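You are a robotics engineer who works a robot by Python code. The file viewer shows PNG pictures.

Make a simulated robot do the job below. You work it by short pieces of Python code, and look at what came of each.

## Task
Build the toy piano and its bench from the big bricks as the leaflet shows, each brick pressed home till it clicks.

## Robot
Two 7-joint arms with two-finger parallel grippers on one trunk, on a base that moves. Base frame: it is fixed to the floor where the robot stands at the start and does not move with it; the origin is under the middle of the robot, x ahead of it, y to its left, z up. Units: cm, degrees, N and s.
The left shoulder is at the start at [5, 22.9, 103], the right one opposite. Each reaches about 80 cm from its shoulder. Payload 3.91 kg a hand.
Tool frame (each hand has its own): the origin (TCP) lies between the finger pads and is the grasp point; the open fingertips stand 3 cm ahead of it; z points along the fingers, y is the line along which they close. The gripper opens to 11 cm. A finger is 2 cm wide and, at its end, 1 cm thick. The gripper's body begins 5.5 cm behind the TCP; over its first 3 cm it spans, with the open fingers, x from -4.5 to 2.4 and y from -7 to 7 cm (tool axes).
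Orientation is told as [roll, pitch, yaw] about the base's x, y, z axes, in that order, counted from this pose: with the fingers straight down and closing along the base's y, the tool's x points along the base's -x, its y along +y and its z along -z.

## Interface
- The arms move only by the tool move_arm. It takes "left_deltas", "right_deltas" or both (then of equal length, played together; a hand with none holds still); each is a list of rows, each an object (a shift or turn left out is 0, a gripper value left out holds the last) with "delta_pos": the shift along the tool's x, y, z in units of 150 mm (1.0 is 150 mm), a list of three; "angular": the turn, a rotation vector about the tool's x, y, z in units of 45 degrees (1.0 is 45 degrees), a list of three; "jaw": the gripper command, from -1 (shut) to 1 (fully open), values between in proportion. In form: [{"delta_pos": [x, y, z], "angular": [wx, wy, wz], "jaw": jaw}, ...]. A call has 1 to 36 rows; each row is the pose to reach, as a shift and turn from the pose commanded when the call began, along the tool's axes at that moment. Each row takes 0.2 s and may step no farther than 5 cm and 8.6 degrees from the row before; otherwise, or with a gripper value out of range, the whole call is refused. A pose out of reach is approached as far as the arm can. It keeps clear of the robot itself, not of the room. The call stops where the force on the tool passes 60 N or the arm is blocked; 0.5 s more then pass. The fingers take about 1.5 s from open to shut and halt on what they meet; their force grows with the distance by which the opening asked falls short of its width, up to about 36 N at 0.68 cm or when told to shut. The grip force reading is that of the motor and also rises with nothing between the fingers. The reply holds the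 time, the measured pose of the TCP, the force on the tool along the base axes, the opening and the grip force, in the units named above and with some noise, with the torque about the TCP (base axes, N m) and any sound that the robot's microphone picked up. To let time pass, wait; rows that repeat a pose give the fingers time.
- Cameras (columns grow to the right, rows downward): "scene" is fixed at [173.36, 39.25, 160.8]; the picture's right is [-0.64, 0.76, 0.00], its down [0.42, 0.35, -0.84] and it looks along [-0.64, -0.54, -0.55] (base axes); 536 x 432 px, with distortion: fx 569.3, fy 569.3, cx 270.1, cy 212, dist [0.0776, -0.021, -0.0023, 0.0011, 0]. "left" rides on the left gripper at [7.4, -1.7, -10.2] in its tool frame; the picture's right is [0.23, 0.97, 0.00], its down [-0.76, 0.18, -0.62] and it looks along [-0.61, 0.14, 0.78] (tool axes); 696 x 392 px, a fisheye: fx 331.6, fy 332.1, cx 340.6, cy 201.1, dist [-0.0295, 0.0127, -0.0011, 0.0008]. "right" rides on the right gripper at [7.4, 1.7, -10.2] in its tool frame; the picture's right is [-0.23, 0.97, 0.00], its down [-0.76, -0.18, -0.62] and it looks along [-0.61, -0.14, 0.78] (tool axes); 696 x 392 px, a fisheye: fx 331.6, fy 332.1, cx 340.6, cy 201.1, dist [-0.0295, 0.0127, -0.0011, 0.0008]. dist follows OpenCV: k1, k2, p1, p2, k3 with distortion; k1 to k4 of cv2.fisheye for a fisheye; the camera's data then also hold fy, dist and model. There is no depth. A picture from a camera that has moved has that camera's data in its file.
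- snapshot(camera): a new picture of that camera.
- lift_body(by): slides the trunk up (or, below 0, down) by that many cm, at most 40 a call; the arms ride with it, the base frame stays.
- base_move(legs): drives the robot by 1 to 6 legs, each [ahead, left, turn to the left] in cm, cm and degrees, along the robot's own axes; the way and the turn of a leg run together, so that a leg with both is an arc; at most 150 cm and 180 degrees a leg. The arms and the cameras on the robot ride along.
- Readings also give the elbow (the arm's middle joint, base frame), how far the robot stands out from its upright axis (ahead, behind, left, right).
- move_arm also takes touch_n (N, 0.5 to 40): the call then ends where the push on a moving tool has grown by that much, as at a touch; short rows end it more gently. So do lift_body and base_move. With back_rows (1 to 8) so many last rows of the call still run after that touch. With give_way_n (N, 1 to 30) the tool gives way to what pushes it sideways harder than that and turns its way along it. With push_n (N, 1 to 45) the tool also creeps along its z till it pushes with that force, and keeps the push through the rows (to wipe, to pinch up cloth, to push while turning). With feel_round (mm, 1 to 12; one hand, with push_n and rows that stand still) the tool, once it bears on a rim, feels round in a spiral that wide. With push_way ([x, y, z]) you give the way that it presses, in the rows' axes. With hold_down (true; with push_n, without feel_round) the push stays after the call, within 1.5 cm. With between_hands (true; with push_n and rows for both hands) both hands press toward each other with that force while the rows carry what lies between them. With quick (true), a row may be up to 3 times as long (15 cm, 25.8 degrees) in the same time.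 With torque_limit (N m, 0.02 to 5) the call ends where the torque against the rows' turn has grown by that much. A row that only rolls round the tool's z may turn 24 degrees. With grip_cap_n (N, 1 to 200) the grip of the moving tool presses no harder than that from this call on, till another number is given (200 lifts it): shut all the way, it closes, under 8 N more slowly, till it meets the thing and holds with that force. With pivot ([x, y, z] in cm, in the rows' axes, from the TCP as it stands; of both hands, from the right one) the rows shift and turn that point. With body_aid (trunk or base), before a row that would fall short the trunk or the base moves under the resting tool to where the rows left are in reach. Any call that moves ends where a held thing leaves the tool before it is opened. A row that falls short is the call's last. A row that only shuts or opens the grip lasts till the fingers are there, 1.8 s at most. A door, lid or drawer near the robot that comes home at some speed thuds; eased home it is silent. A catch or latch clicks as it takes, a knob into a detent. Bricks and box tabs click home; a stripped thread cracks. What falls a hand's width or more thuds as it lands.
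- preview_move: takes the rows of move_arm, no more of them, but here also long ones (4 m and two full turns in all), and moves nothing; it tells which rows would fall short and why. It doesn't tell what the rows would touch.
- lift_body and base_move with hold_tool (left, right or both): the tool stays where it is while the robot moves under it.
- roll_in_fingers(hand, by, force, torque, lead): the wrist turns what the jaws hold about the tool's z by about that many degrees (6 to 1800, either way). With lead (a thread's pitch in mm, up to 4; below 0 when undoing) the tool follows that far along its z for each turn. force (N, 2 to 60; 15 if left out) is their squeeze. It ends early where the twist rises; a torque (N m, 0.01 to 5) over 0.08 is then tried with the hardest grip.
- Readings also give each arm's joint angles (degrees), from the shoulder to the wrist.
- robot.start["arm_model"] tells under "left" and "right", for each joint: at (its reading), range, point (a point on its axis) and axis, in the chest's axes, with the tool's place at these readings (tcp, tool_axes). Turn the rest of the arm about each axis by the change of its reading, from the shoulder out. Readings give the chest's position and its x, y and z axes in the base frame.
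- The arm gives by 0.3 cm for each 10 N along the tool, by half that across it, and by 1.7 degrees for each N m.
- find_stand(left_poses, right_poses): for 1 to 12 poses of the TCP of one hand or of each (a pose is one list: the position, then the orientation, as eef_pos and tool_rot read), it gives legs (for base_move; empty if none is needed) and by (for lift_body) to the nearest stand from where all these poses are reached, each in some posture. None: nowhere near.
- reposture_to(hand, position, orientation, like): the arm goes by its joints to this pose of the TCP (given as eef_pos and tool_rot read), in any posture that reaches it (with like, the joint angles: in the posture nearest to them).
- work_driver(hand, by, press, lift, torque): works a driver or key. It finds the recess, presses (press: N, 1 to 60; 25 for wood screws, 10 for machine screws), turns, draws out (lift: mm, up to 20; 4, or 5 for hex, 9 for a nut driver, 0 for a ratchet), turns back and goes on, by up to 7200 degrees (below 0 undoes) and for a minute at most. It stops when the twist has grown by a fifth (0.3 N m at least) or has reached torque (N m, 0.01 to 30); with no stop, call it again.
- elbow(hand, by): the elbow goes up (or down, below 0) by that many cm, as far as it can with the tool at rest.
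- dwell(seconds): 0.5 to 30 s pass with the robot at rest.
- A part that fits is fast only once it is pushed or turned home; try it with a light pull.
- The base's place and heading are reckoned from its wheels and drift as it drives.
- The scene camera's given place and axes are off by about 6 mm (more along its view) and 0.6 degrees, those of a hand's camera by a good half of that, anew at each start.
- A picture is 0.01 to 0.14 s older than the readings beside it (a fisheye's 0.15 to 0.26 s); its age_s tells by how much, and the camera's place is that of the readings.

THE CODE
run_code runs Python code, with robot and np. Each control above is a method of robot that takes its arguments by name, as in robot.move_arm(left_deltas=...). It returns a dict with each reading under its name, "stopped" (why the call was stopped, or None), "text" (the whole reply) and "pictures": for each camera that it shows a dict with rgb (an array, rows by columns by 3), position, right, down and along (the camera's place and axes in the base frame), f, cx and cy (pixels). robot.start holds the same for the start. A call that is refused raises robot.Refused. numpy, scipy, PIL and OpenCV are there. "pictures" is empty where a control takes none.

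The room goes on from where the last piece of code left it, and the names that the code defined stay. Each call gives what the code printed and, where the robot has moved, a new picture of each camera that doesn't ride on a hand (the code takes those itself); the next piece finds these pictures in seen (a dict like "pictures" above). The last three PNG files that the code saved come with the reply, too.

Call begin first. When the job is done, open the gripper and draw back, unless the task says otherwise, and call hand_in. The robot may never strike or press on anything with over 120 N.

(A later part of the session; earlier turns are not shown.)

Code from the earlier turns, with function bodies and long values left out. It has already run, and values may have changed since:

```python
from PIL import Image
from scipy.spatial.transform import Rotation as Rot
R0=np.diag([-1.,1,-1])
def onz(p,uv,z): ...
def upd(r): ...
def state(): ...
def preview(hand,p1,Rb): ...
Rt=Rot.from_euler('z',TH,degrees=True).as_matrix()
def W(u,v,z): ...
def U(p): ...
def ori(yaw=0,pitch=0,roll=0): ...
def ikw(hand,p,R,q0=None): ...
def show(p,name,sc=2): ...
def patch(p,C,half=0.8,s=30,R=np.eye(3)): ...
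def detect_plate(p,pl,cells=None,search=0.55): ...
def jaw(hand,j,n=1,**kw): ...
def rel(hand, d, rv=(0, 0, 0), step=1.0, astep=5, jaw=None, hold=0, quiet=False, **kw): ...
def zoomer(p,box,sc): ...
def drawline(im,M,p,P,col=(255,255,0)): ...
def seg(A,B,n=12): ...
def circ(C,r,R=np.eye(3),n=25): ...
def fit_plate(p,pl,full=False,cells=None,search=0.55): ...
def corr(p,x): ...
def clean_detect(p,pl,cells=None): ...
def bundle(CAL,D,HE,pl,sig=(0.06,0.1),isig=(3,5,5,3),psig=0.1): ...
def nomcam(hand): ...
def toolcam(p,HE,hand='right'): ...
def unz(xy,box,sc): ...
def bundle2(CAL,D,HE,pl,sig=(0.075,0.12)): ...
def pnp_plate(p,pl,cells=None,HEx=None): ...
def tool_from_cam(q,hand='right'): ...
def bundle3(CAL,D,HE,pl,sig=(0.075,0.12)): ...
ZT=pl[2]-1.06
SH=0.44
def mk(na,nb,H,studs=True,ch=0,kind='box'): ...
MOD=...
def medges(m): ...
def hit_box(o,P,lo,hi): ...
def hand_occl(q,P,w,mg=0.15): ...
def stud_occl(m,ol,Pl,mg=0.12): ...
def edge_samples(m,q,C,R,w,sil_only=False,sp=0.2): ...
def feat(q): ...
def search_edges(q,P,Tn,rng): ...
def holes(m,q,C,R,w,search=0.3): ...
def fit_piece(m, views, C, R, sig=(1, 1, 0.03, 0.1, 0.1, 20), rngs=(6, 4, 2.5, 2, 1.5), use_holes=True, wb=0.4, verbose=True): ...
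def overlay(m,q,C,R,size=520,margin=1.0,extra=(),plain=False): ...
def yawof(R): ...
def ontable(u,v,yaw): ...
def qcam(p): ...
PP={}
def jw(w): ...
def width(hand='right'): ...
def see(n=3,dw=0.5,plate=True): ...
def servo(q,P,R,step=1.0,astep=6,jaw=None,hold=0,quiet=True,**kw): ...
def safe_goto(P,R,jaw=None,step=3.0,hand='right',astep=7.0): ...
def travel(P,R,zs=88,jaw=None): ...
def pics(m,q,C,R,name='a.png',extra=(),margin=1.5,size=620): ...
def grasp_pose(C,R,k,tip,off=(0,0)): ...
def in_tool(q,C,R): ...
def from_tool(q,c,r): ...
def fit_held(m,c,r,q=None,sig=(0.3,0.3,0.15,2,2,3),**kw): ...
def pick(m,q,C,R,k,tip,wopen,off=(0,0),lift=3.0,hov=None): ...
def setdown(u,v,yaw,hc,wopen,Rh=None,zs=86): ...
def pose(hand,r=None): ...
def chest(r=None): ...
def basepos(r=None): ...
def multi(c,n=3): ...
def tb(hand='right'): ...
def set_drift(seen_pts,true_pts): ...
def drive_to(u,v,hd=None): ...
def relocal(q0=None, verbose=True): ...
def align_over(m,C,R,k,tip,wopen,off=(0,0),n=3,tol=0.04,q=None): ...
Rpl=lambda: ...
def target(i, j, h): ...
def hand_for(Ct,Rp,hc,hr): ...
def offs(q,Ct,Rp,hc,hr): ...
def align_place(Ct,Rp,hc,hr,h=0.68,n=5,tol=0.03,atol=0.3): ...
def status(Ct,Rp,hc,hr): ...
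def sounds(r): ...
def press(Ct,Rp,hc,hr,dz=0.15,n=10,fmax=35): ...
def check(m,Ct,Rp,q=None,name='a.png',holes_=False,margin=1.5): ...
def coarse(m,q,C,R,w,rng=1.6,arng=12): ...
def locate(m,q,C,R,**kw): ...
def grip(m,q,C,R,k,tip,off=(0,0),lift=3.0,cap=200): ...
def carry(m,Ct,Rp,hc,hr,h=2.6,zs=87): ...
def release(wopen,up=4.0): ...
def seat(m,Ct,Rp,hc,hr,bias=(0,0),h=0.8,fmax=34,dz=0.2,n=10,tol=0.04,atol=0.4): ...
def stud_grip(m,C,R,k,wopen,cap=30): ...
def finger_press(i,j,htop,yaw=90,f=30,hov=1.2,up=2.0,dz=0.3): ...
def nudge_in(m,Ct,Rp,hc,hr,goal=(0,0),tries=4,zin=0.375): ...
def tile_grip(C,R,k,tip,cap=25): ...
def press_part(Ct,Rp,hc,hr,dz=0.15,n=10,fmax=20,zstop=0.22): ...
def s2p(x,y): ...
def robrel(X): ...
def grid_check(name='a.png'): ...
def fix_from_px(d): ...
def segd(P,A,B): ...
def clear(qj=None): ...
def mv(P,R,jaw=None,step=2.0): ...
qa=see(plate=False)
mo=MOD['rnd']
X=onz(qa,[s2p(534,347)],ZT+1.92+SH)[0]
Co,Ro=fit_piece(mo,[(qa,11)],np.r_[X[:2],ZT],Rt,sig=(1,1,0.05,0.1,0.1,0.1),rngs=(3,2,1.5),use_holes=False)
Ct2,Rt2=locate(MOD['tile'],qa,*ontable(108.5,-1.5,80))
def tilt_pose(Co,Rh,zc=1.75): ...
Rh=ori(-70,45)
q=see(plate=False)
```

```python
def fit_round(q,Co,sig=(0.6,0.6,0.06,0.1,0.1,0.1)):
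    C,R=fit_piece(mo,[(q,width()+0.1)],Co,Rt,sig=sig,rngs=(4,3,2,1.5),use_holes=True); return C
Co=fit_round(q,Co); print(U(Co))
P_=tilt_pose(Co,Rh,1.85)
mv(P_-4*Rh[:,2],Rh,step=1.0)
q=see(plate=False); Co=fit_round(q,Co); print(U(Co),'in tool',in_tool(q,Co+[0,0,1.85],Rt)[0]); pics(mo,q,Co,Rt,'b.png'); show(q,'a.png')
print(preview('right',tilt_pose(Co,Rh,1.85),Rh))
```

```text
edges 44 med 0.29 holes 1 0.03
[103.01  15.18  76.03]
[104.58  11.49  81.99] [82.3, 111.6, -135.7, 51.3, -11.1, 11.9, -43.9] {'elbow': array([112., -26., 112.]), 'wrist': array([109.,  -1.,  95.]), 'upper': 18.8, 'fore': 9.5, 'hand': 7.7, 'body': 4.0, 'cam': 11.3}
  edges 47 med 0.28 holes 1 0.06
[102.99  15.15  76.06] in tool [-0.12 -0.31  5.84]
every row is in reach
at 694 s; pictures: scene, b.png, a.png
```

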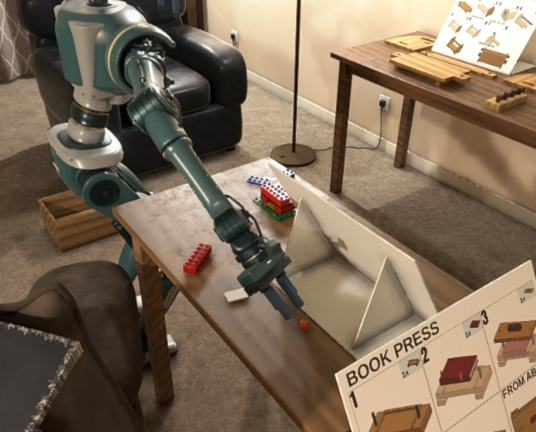

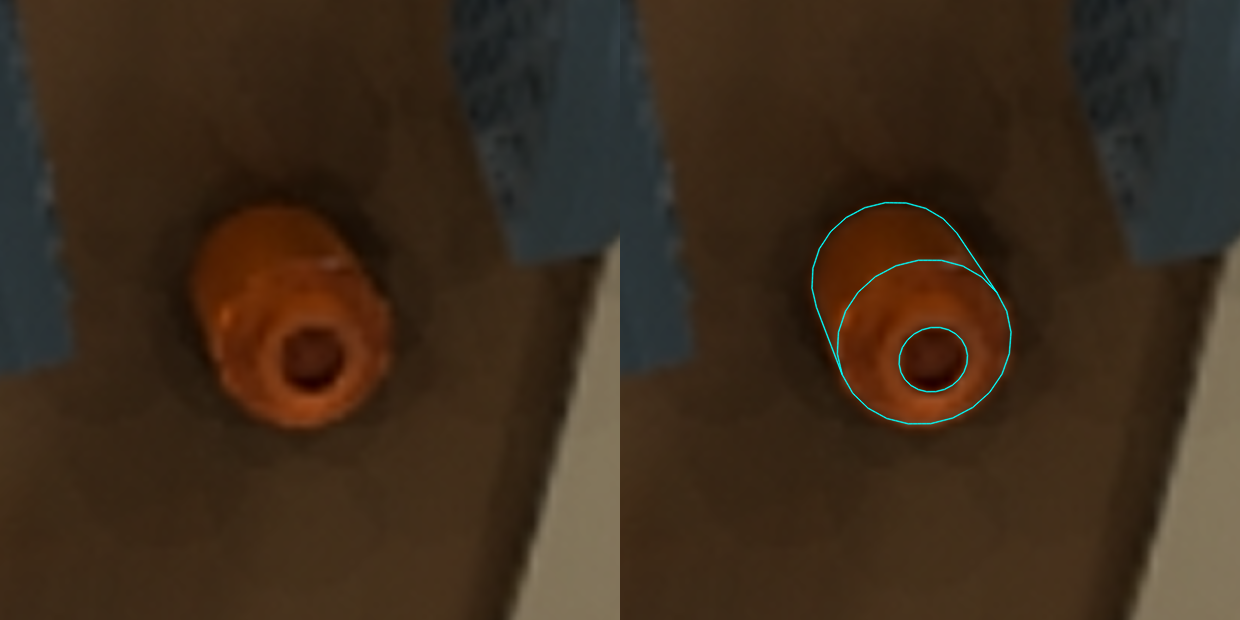

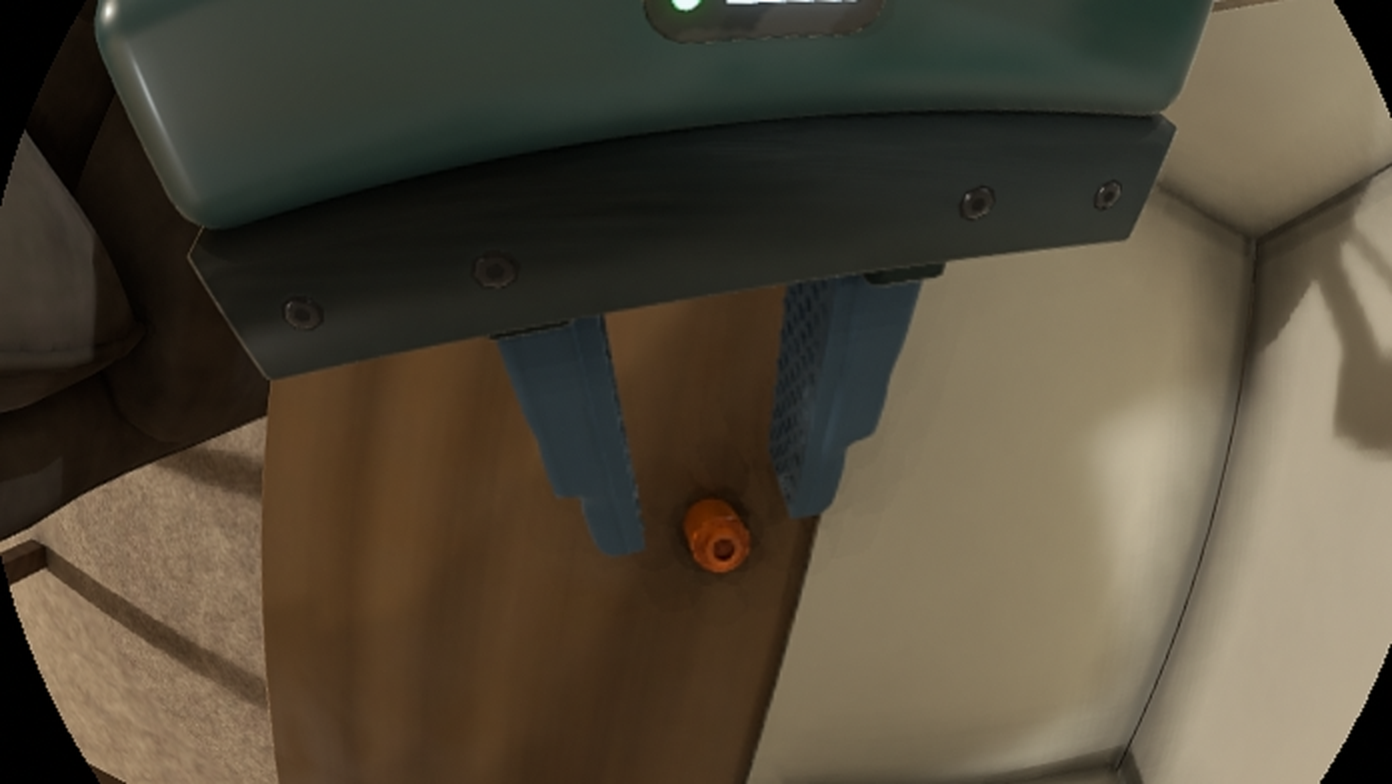

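```python
P_=tilt_pose(Co,Rh,1.8)
r=servo(q,P_-2.2*Rh[:,2],Rh,step=0.4,touch_n=4,jaw=jw(2.9))
q=see(plate=False); Co=fit_round(q,Co); print(U(Co),'in tool',in_tool(q,Co+[0,0,1.8],Rt)[0])
P_=tilt_pose(Co,Rh,1.8)
r=servo(q,P_,Rh,step=0.3,touch_n=3); tb()
q=see(plate=False); Co=fit_round(q,Co); print(U(Co),'in tool',in_tool(q,Co+[0,0,1.8],Rt)[0],clear()); pics(mo,q,Co,Rt,'b.png'); show(q,'a.png')
```

```text
edges 48 med 0.41 holes 1 0.08
[103.13  15.    76.1 ] in tool [-0.06  0.12  4.29]
right t 698.2 uvz [103.42  13.85  79.19] rpy [ -0.2  45.  -70.5] F [-0.9  0.1 -0.3] T [-0.01  0.03  0.  ] w 2.85 gf 0.0 stop:  
  edges 50 med 0.27 holes 1 0.14
[103.17  15.09  76.09] in tool [ 0.04 -0.03  1.88] {'elbow': array([110., -26., 105.]), 'wrist': array([108.,   1.,  93.]), 'upper': np.float64(16.5), 'fore': np.float64(8.7), 'hand': np.float64(7.2), 'body': np.float64(3.6), 'cam': np.float64(11.7)}
at 699 s; pictures: scene, b.png, a.png
```

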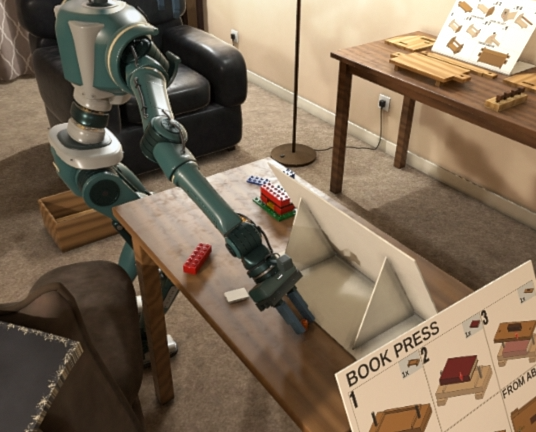

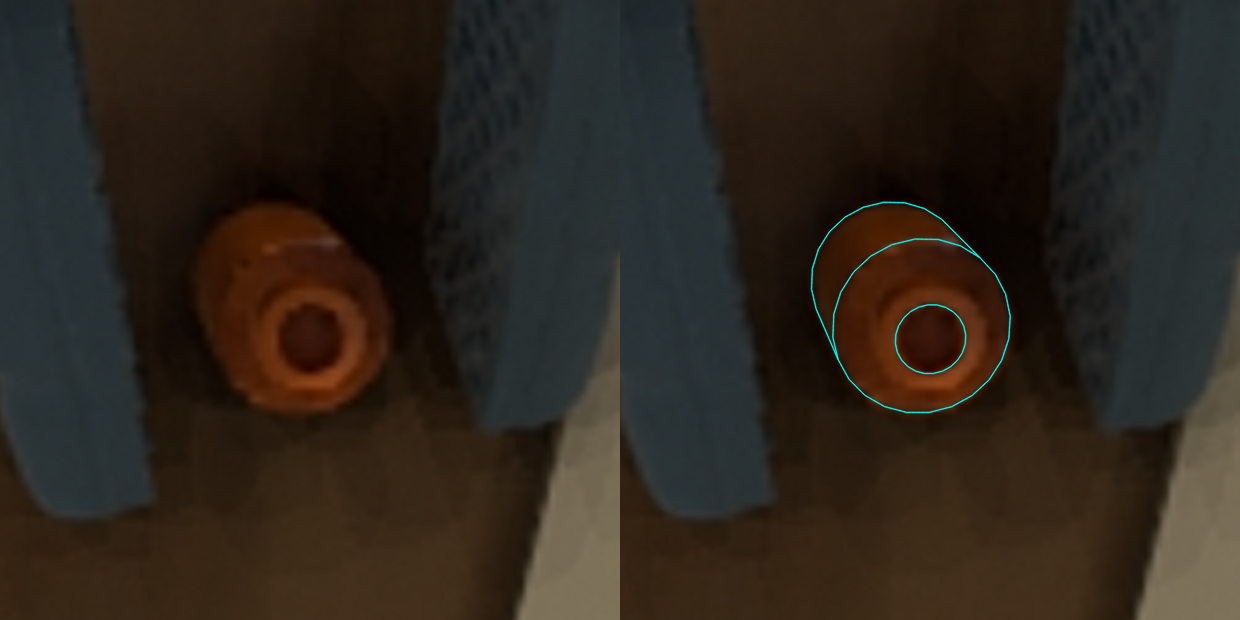

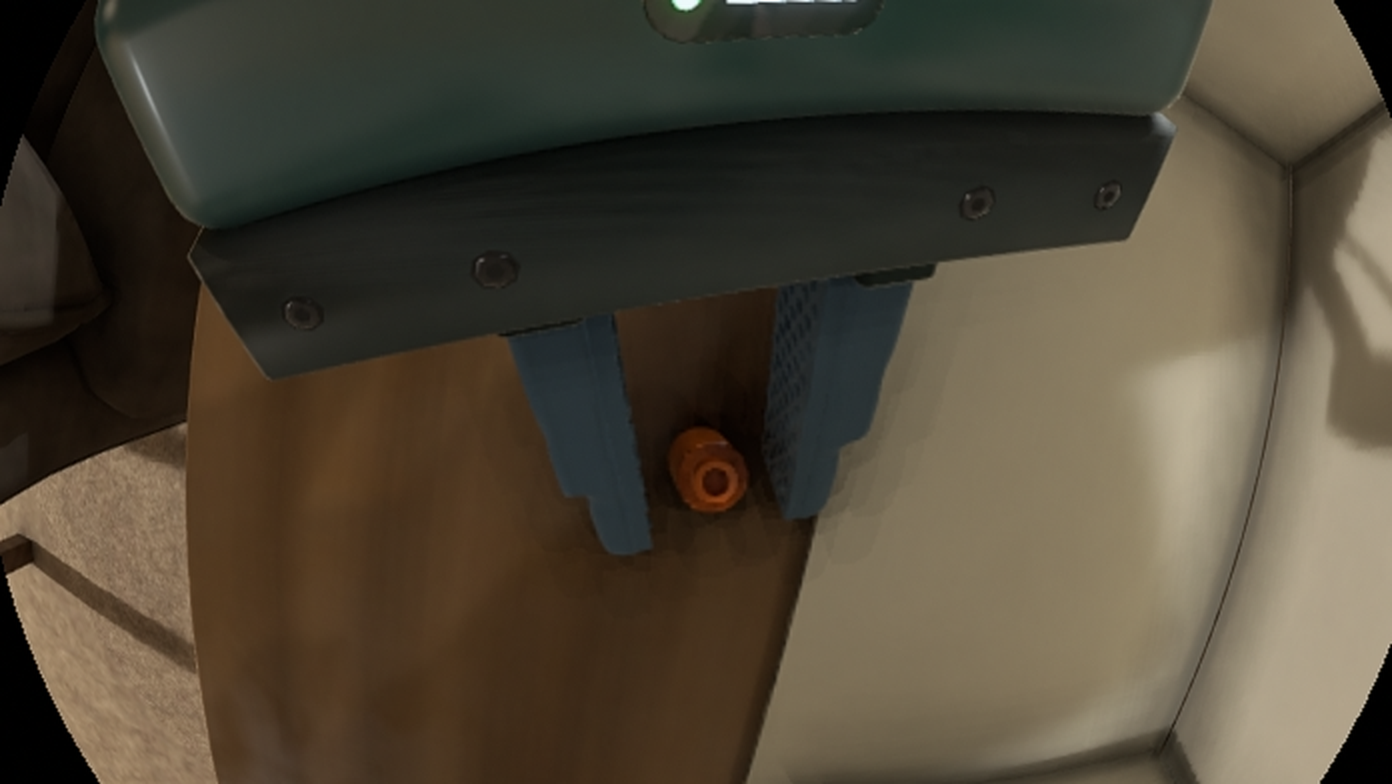

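```python
T,R_=tool_from_cam(q); hco,hro=in_tool(q,Co,Rt); hco[1]=0
jaw('right',-1,grip_cap_n=18); upd(robot.dwell(seconds=0.5)); tb()
rel('right',[0.3,-0.5,2.0],step=0.4)
mv(W(108,5,84),Rh,step=1.5); mv(W(110,-6,86),Rh)
q=see(plate=False); C,R=from_tool(q,hco,hro); pics(mo,q,C,R)
```

```text
right t 700.2 uvz [103.42  13.86  79.22] rpy [ -0.2  45.2 -70.6] F [-0.6  0.8 -0.3] T [ 0.   -0.01  0.  ] w 1.48 gf 15.7 stop:  
right t 701.7 uvz [103.74  13.26  81.18] rpy [ -0.1  45.2 -70.6] F [-0.1  0.9  0.1] T [0.01 0.01 0.01] w 1.48 gf 15.8 stop:  
[108.05   5.02  84.04] [74.7, 128.3, -123.4, 75.0, -59.9, 5.2, -4.1] {'elbow': array([119., -31., 116.]), 'wrist': array([113.,  -8.,  97.]), 'upper': 27.7, 'fore': 13.0, 'hand': 9.7, 'body': 6.9, 'cam': 13.3}
[110.17  -5.95  86.04] [49.0, 136.7, -124.0, 103.3, -55.5, -17.3, 1.8] {'elbow': array([118., -33., 125.]), 'wrist': array([115., -19.,  99.]), 'upper': 32.8, 'fore': 16.5, 'hand': 15.1, 'body': 12.9, 'cam': 14.3}
at 706 s; pictures: scene, a.png
```

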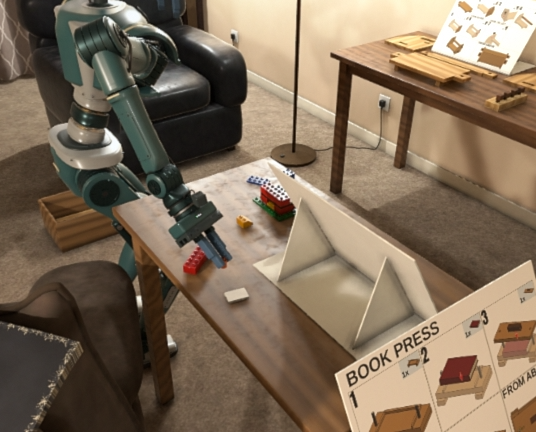

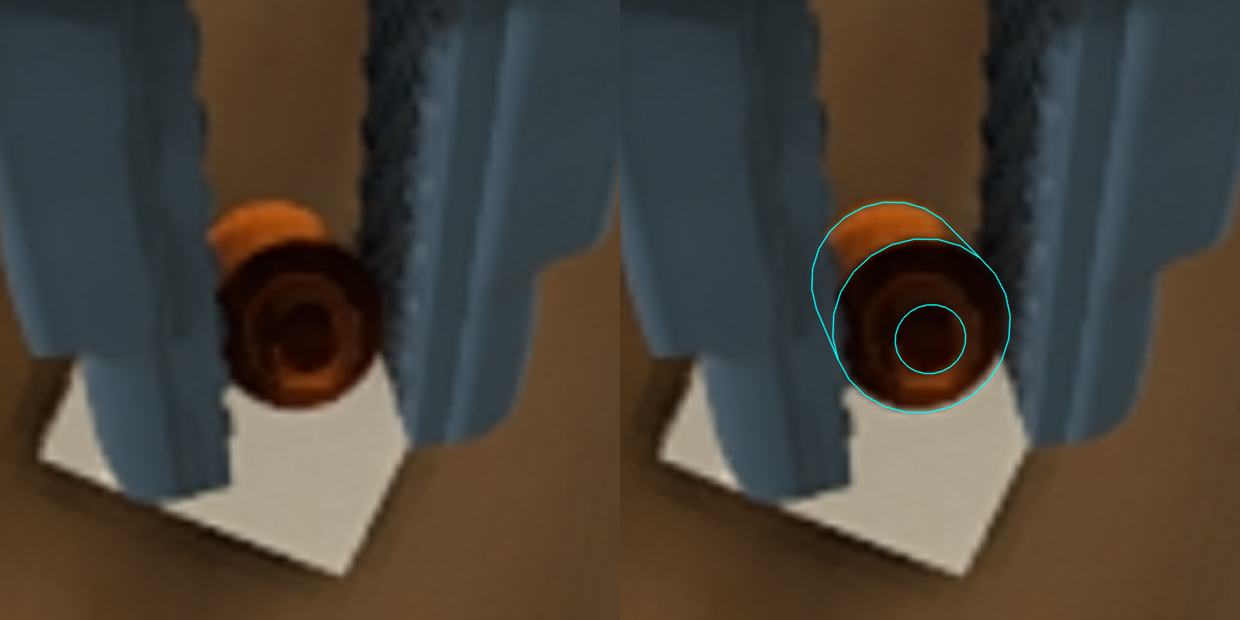

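```python
r=upd(robot.lift_body(by=8)); tb(); print(chest()[0][2])
Rh0=pose('right')[1]
Rh2=ori(-10,45)
print(preview('right',W(100,-22,88),ori(-40,45)))
mv(W(103,-19,88),ori(-45,45))
P_=W(86,-37,ZT)-Rh2@hco; print(U(P_)); print(preview('right',P_+[0,0,6],Rh2)); print(ikw('right',P_,Rh2))
```

```text
right t 707.4 uvz [110.03  -5.92  94.07] rpy [ -0.1  45.2 -70. ] F [ 0.4 -0.7 -0.5] T [-0.03 -0.01 -0.03] w 1.48 gf 15.6 stop:  
120.18999999999998
every row is in reach
[103.04 -19.25  87.94] [51.6, 130.6, -137.5, 118.9, -69.9, -36.1, -10.8] {'elbow': array([117., -31., 131.]), 'wrist': array([113., -29., 101.]), 'upper': 34.7, 'fore': 20.9, 'hand': 15.5, 'body': 17.2, 'cam': 11.7}
[ 87.33 -37.24  79.12]
every row is in reach
(array([ -9.54,  89.61, -79.95, 125.67, -55.72, -57.52, -44.06]), np.float64(0.0002364550810107685), np.float64(18.329343606588793))
at 710 s; pictures: scene
```

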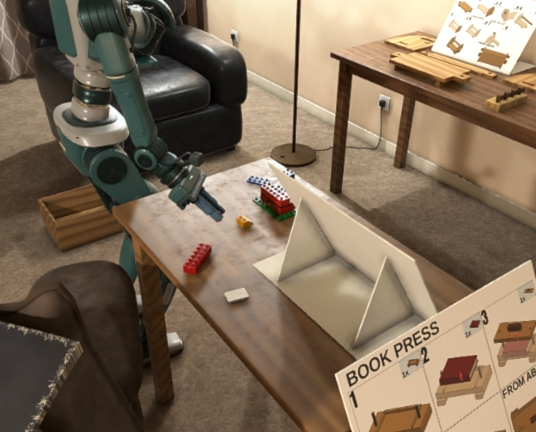

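```python
P_=W(87,-38,ZT)-Rh2@hco
mv(P_+[0,0,7],Rh2); mv(P_+[0,0,0.8],Rh2,step=1.0)
q=see(plate=False); C,R=from_tool(q,hco,hro); print('upright by',Rot.from_matrix(R).as_matrix()[:,2],U(C))
r=rel('right',[0,0,-1.3],step=0.06,touch_n=2.0); assert r['stopped']
jaw('right',jw(2.0),grip_cap_n=200); jaw('right',jw(3.2)); upd(robot.dwell(seconds=0.5))
d=U(-Rh2[:,2]*4); rel('right',d,step=0.5); 
q=see(plate=False); Co=fit_round(q,W(87,-38,ZT)); print(U(Co)); pics(mo,q,Co,Rt)
rel('right',[0,0,6],step=1.5)
```

```text
[ 88.29 -38.04  86.17] [37.3, 104.7, -124.7, 139.0, -56.9, -52.0, -50.3] {'elbow': array([107., -24., 125.]), 'wrist': array([102., -40., 100.]), 'upper': 22.0, 'fore': 20.8, 'hand': 25.3, 'body': 22.1, 'cam': 24.7}
[ 88.52 -38.21  79.79] [35.7, 89.4, -127.9, 127.9, -56.4, -60.8, -45.0] {'elbow': array([102., -24., 118.]), 'wrist': array([102., -41.,  93.]), 'upper': 15.1, 'fore': 15.8, 'hand': 26.2, 'body': 22.9, 'cam': 25.0}
upright by [-0.01 -0.    1.  ] [ 87.31 -37.92  76.84]
right t 717.9 uvz [ 88.43 -38.2   79.24] rpy [ 0.2 44.9 -9.7] F [ 0.8 -0.6  0.4] T [-0.01  0.02 -0.01] w 1.48 gf 15.6 stop: stopped in row 12 (right hand): the force on the tool changed by as much as was asked; the commanded pose now  
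right t 721.6 uvz [ 91.32 -38.66  82.12] rpy [ 0.3 44.8 -9.9] F [-0.2  0.1 -0.2] T [-0.01 -0.    0.01] w 3.19 gf 0.0 stop:  
  edges 47 med 0.17 holes 1 0.04
[ 87.24 -37.88  76.03]
right t 723.3 uvz [ 91.25 -38.75  88.23] rpy [ 0.2 44.8 -9.9] F [-0.2 -0.4  0. ] T [ 0.   -0.02  0.  ] w 3.19 gf 0.1 stop:
at 723 s; pictures: scene, a.png
```

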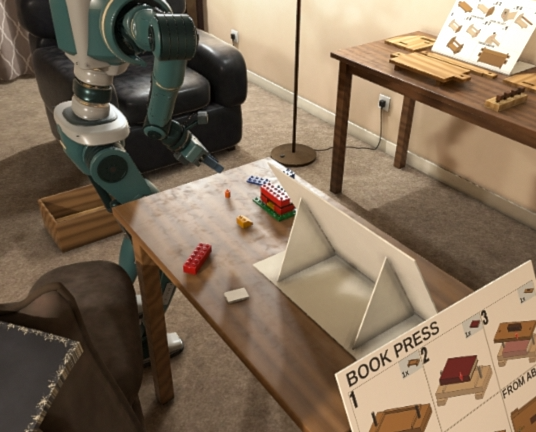

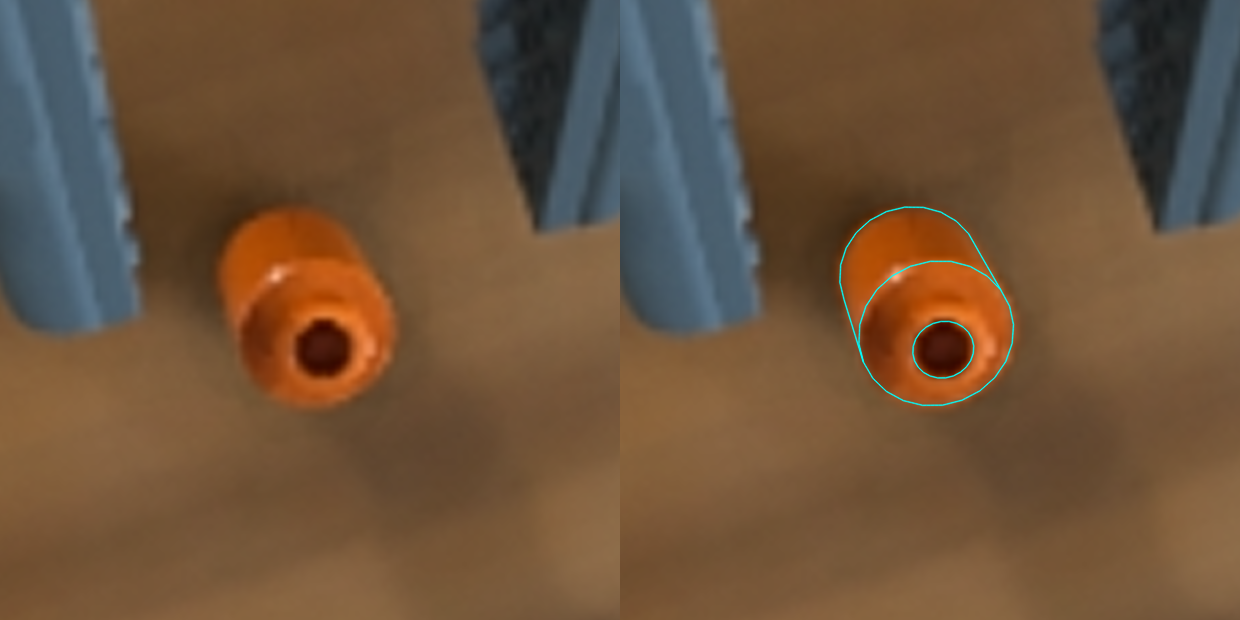

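```python
PP['rnd']=Co
mv(W(96,-28,92),ori(-10,20)); mv(W(106,-20,95),ori(20,0),jaw=jw(7))
r=upd(robot.lift_body(by=-7)); print(chest()[0][2])
mv(W(110,-12,87),ori(70,0)); mv(W(109,-4,85),ori(75,0))
m=MOD['tile']; q=see(plate=False); C,R=locate(m,q,*PP['t2'],rng=0.8,arng=4); pics(m,q,C,R)
qj,e,mg=ikw('right',*grasp_pose(C,R,0,0)); print(qj,clear(qj)); print(preview('right',*grasp_pose(C,R,0,0)))
```

```text
[ 95.96 -27.81  91.89] [28.6, 134.9, -103.4, 133.2, -70.0, -1.3, -24.2] {'elbow': array([112., -32., 138.]), 'wrist': array([102., -29., 110.]), 'upper': 37.0, 'fore': 16.5, 'hand': 14.8, 'body': 11.9, 'cam': 13.7}
[106.1  -20.08  94.91] [46.4, 143.4, -104.1, 116.5, -68.5, 40.0, -66.3] {'elbow': array([119., -36., 136.]), 'wrist': array([106., -20., 114.]), 'upper': 39.4, 'fore': 13.0, 'hand': 9.9, 'body': 7.0, 'cam': 9.3}
113.49999999999999
[110.03 -11.82  87.07] [62.6, 138.4, -107.8, 93.8, -67.7, 54.7, -130.0] {'elbow': array([121., -34., 123.]), 'wrist': array([110., -12., 106.]), 'upper': 33.7, 'fore': 9.4, 'hand': 9.3, 'body': 7.5, 'cam': 12.1}
[109.13  -4.16  84.84] [71.0, 125.0, -111.5, 70.3, -64.5, 60.1, -143.1] {'elbow': array([117., -29., 118.]), 'wrist': array([109.,  -4., 104.]), 'upper': 26.6, 'fore': 8.2, 'hand': 8.2, 'body': 7.4, 'cam': 9.9}
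  edges 98 med 0.12 holes 0 0.00
located [108.6   -1.29  76.03] 75.5
[ 102.18  120.99 -124.02   54.29  -81.07   67.29 -146.51] {'elbow': array([116., -28., 109.]), 'wrist': array([109.,  -1.,  98.]), 'upper': np.float64(22.1), 'fore': np.float64(8.9), 'hand': np.float64(7.5), 'body': np.float64(4.5), 'cam': np.float64(9.4)}
every row is in reach
at 732 s; pictures: scene, a.png
```

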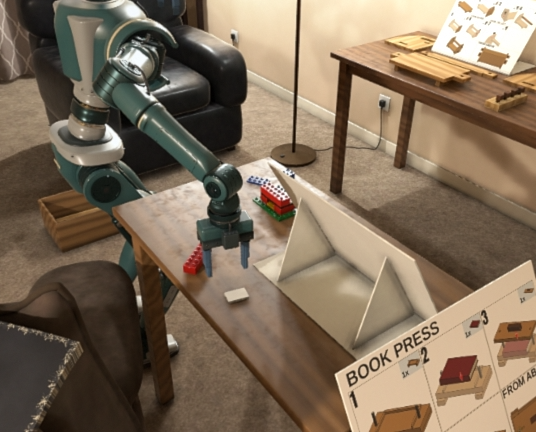

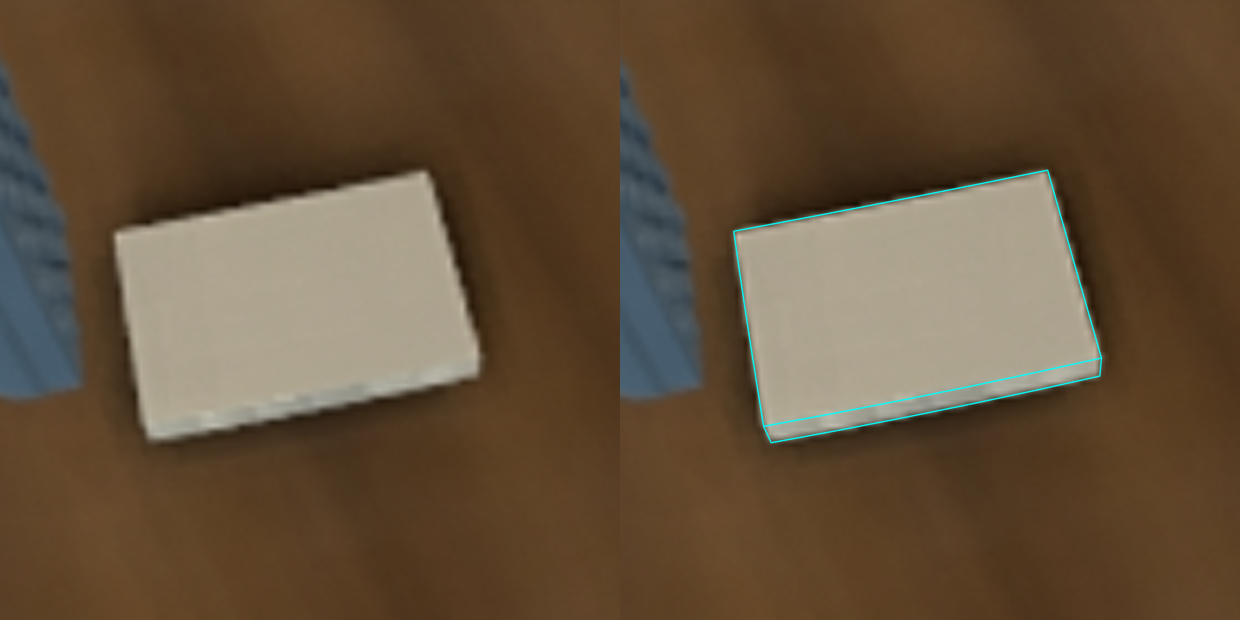

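```python
q,hc,hr1,c0=tile_grip(C,R,0,0.38,cap=22)
```

```text
edges 98 med 0.11 holes 0 0.00
  off by [-0.6   2.64 -4.97] [-0.14  0.19  0.44]
  edges 98 med 0.14 holes 0 0.00
  off by [-0.08  0.05  0.12] [-0.16  0.14 -0.08]
  edges 98 med 0.13 holes 0 0.00
  off by [ 0.05  0.04 -0.04] [ 0.06 -0.29 -0.08]
right t 741.3 uvz [108.43  -1.32  79.04] rpy [ 0.1  0.4 75.6] F [-1.1 -0.3  0.3] T [ 0.02 -0.03  0.01] w 5.8 gf 0.1 stop: stopped in row 18 (right hand): the force on the tool changed by as much as was asked; the commanded pose now  
  edges 98 med 0.14 holes 0 0.00
  tile in tool at touch [ 0.02 -0.14  3.04]
  edges 98 med 0.12 holes 0 0.00
right t 743.4 uvz [108.54  -1.42  79.45] rpy [ 0.1  0.4 75.6] F [-0.1  0.8  0.4] T [-0.    0.01  0.02] w 5.8 gf 0.0 stop:  
  tile in tool [0.6  0.25 2.52] tip -0.5199608259159962
  edges 98 med 0.11 holes 0 0.00
right t 746.0 uvz [108.32  -1.29  80.31] rpy [ 0.1  0.4 75.6] F [-0.3  0.4 -0.5] T [0.01 0.02 0.01] w 5.8 gf 0.1 stop:  
  tile in tool [ 0.06 -0.12  4.29] tip 1.2559619806863336
  edges 98 med 0.13 holes 0 0.00
right t 748.6 uvz [108.37  -1.47  79.43] rpy [ 0.1  0.4 75.6] F [ 0.5 -0.   0.1] T [ 0.02 -0.02  0.01] w 5.8 gf 0.0 stop:  
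  tile in tool [-0.04 -0.1   3.46] tip 0.4247539579019688
  edges 98 med 0.11 holes 0 0.00
right t 749.6 uvz [108.39  -1.48  79.43] rpy [ 0.1  0.4 75.6] F [-0.1 -0.6  0.5] T [-0.05  0.   -0.01] w 5.8 gf 0.0 stop:  
  tile in tool [-0.04 -0.08  3.47] tip 0.4269114350800569
right t 751.1 uvz [108.44  -1.34  79.27] rpy [ 0.1  0.4 75.6] F [-0.2  0.2 -0.4] T [ 0.   -0.02 -0.02] w 4.69 gf 20.7 stop:  
  edges 98 med 0.14 holes 0 0.00
  in hand: pos [-0.04 -0.    3.42] turn [0.1  0.36 0.04]
at 753 s; pictures: scene, a.png
```

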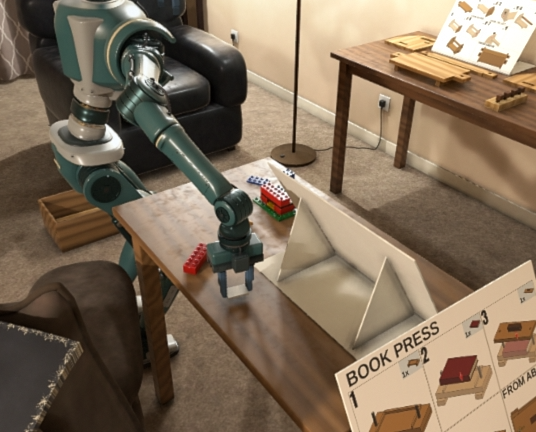

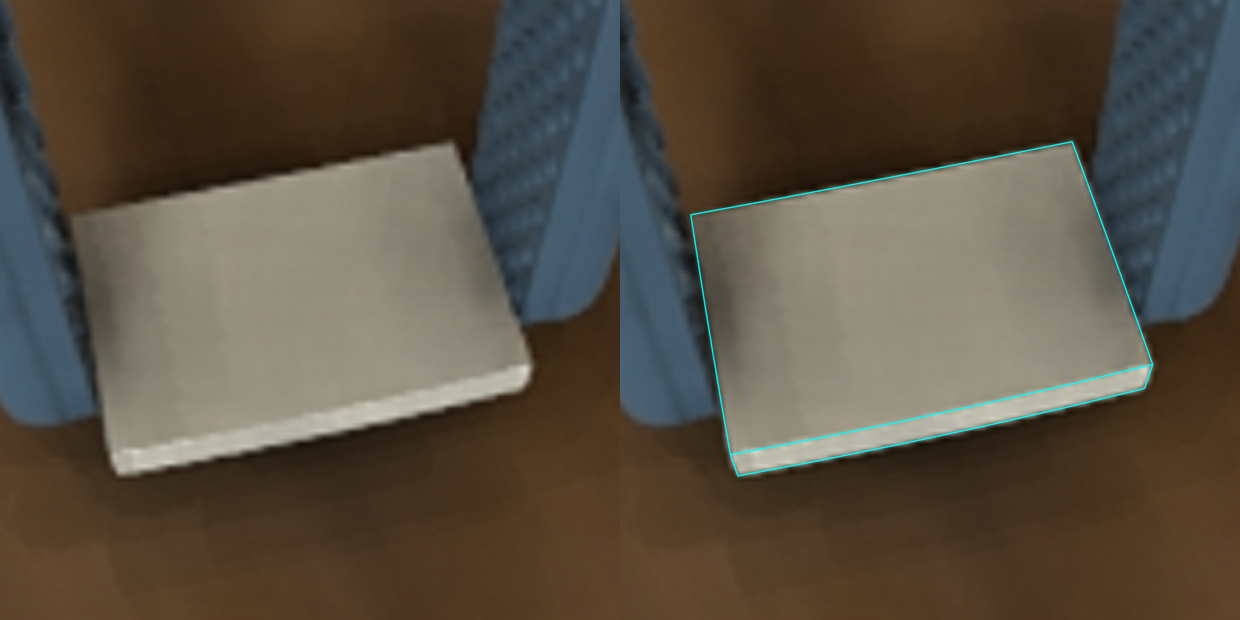

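```python
rel('right',[0.5,0,5],step=1.0); mv(W(109,-18,87),ori(60))
r=upd(robot.lift_body(by=6)); print(chest()[0][2])
mv(W(95,-28,90),ori(30))
hc=np.array([0.0,0,3.36]); hr=Rot.from_rotvec([0,0.3,0],degrees=True).as_matrix()@R0.T
Ct=target(5,5.5,2.56); Rp=Rpl()
q,C,R,hc2,hr2=carry(m,Ct+Rpl()@[-0.8,-0.4,0],Rp,hc,hr,h=3.2,zs=90); relocal()
q=align_place(Ct+Rpl()@[-0.3,-0.25,0],Rp,hc,hr,h=0.85,tol=0.12,atol=0.45,n=3)
C,R=from_tool(q,hc,hr); pics(m,q,C,R,extra=[(m,Ct,Rp,(255,0,255))],margin=2); show(q,'c.png')
```

```text
right t 754.3 uvz [108.74  -1.31  85.22] rpy [ 0.1  0.4 75.6] F [-0.2 -0.1  0. ] T [ 0.03 -0.02  0.04] w 4.69 gf 21.0 stop:  
[109.09 -17.89  87.21] [53.1, 143.5, -108.7, 109.5, -68.3, 43.7, -112.6] {'elbow': array([121., -36., 127.]), 'wrist': array([109., -18., 106.]), 'upper': 36.0, 'fore': 11.1, 'hand': 10.9, 'body': 9.0, 'cam': 14.7}
119.50999999999999
[ 95.1  -27.88  89.92] [31.8, 128.2, -89.7, 131.1, -95.0, 32.2, -28.3] {'elbow': array([111., -30., 134.]), 'wrist': array([ 95., -28., 109.]), 'upper': 33.4, 'fore': 14.6, 'hand': 13.9, 'body': 10.2, 'cam': 18.8}
hand to [ 75.51 -28.34  85.76] [ 0.   -0.3  -1.71]
[32.7, 92.7, -63.3, 109.5, -98.2, 61.0, 16.7]
  edges 98 med 0.14 holes 0 0.00
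  in hand: pos [-0.03 -0.    3.39] turn [-0.08 -0.07 -0.01]
plate seen at [ 74.87 -25.48  77.02  -1.69] 17
drift turn -0.01960461012337999 shift [-0.05 -0.04  0.  ]
  piece vs seat [-0.23 -0.4   3.25] [-0.2  -0.38  0.08]
  piece vs seat [ 0.01 -0.03  0.84] [-0.05  0.02  0.05]
at 766 s; pictures: scene, a.png, c.png
```

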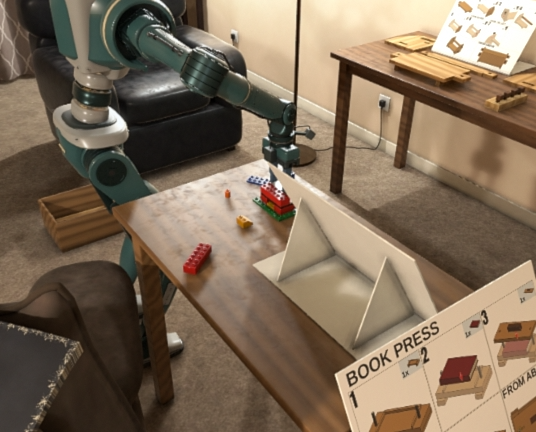

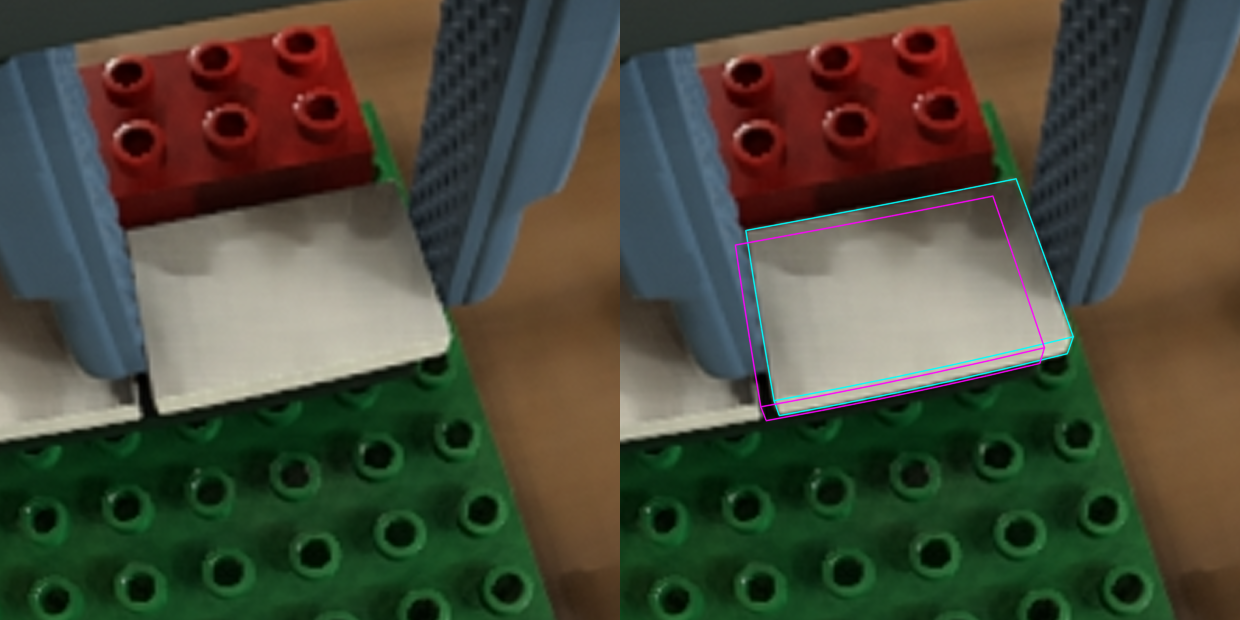

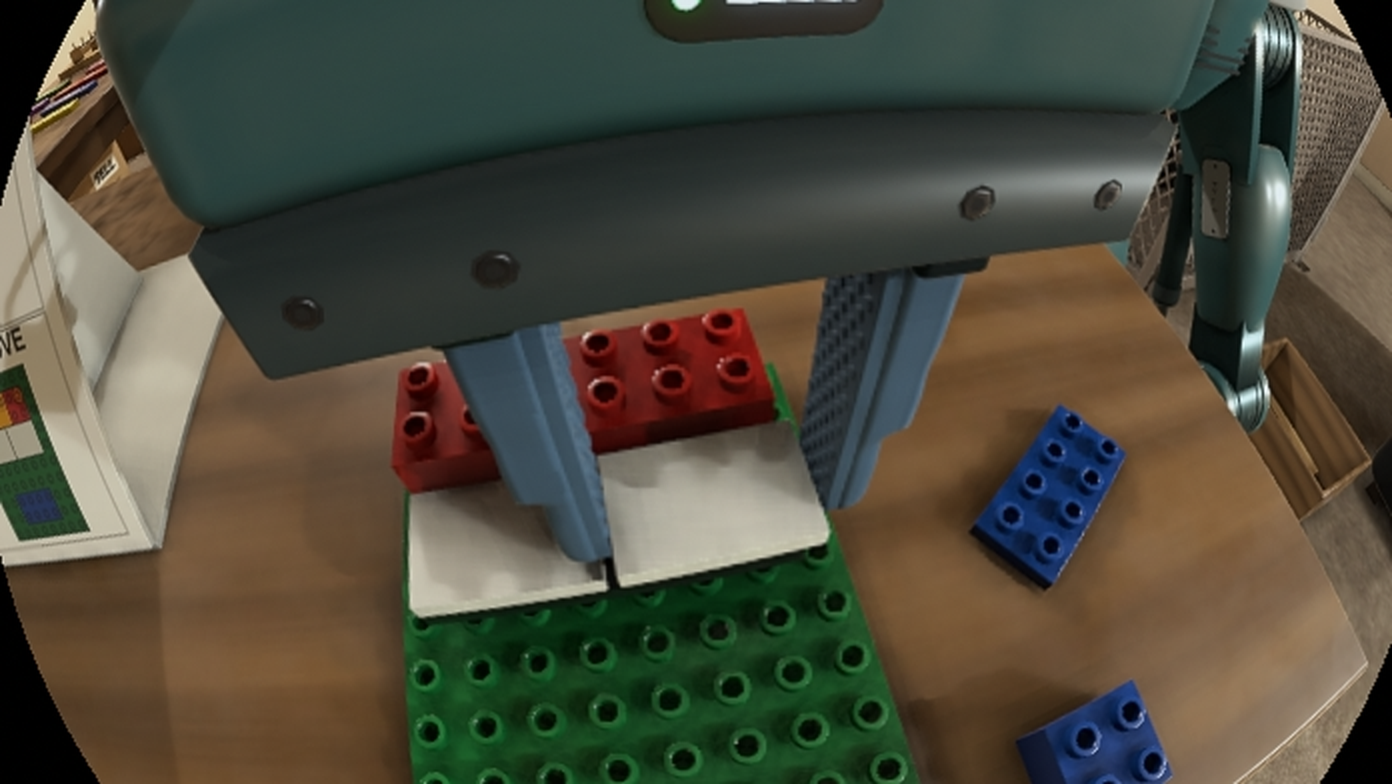

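```python
r=rel('right',[0,0,-0.6],step=0.04,touch_n=2.5); q=status(Ct,Rp,hc,hr)
rel('right',[0,0,0.06],hold=1,quiet=True); q=status(Ct,Rp,hc,hr)
ok=nudge_in(m,Ct,Rp,hc,hr,goal=(0.0,-0.01),zin=0.40); print(ok)
q=see(); q,C,R,hc2,hr2=fit_held(m,hc,hr,q=q,sig=(0.2,0.1,0.1,1,2,1),wb=0.7); pics(m,q,C,R,extra=[(m,Ct,Rp,(255,0,255))],margin=1.5)
```

```text
right t 769.2 uvz [ 75.75 -28.14  83.05] rpy [ 0.1 -0.4 -1.6] F [-0.4  0.  -0.3] T [-0.04 -0.01  0.  ] w 4.69 gf 20.7 stop: stopped in row 13 (right hand): the force on the tool changed by as much as was asked; the commanded pose now  
  piece vs seat [-0.46 -0.28  0.49] [0.01 0.05 0.04] F [-0.4  0.3 -0.1] T [0.03 0.01 0.01]
  piece vs seat [-0.47 -0.29  0.49] [-0.01  0.04  0.04] F [ 0.1 -0.3  0.6] T [0.02 0.01 0.04]
  piece vs seat [0.04 0.05 0.6 ] [ 0.14  0.04 -0.05] F [ 0.   0.  -0.1] T [0.01 0.02 0.01]
  piece vs seat [-0.    0.01  0.4 ] [ 0.13 -0.05 -0.07] F [-0.1 -0.5 -0.1] T [-0.    0.01  0.  ]
  piece vs seat [-0.    0.01  0.4 ] [ 0.13 -0.05 -0.07] F [0.8 0.  0.8] T [ 0.02  0.01 -0.01]
  piece vs seat [-0.    0.01  0.4 ] [ 0.13 -0.04 -0.08] F [-0.3 -0.1  0. ] T [0.02 0.   0.  ]
True
  edges 98 med 0.18 holes 0 0.00
  in hand: pos [-0.02  0.01  3.39] turn [-0.67  0.4  -0.4 ]
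at 780 s; pictures: scene, a.png
```

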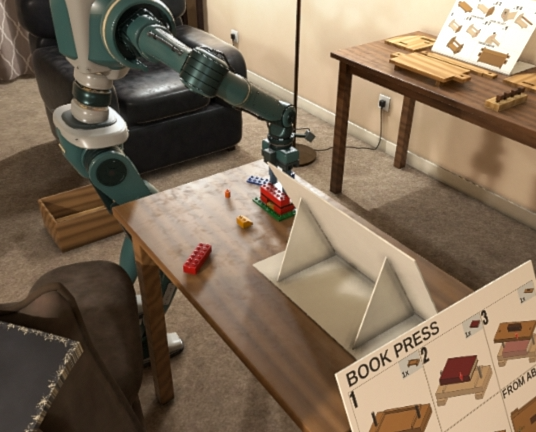

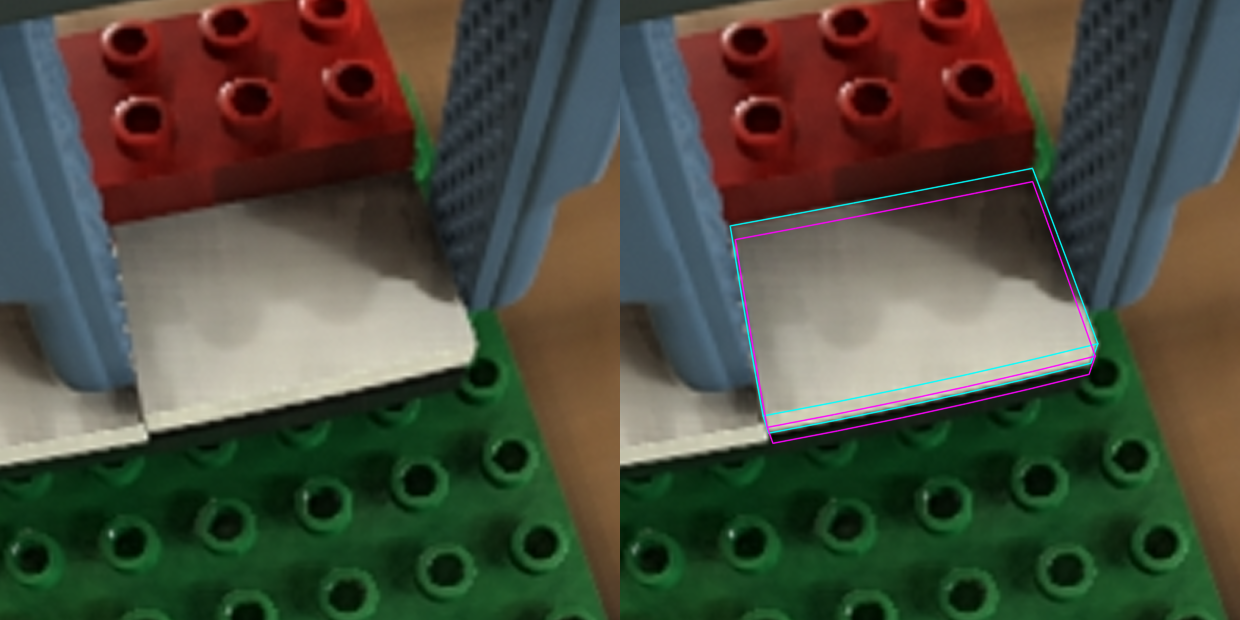

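```python
q=press_part(Ct,Rp,hc,hr,dz=0.12,n=6,fmax=10,zstop=0.33)
release(5.5,2.2); q=check(m,Ct+[0,0,0.33],Rp,name='b.png')
```

```text
piece vs seat [-0.    0.01  0.39] [ 0.13 -0.04 -0.07] F [ 0.3 -0.1  3.5] T [-0.02 -0.02 -0.02] w 4.69 
  piece vs seat [0.   0.01 0.38] [ 0.21  0.01 -0.09] F [1.3 1.5 6.7] T [ 0.02 -0.02  0.01] w 4.69 
  piece vs seat [0.   0.01 0.37] [ 0.14  0.09 -0.09] F [ 1.4 -0.8  9.5] T [-0.04 -0.03  0.02] w 4.69 
  piece vs seat [0.   0.01 0.36] [ 0.15  0.08 -0.09] F [ 2.8  0.6 11.1] T [ 0.02 -0.07  0.03] w 4.69 
right t 790.3 uvz [ 76.41 -27.94  82.81] rpy [ 0.2 -0.1 -1.6] F [ 0.8  0.1 -0.3] T [0.08 0.04 0.02] w 4.69 gf 20.7 stop:  
right t 792.6 uvz [ 76.45 -27.99  85.09] rpy [ 0.2 -0.1 -1.6] F [-0.4 -0.2 -0.2] T [-0.01  0.02  0.01] w 5.48 gf 0.0 stop:  
  edges 98 med 0.09 holes 0 0.00
  placed vs seat [ 0.02  0.01 -0.01] [ 0.06 -0.02  0.12]
at 793 s; pictures: scene, b.png
```

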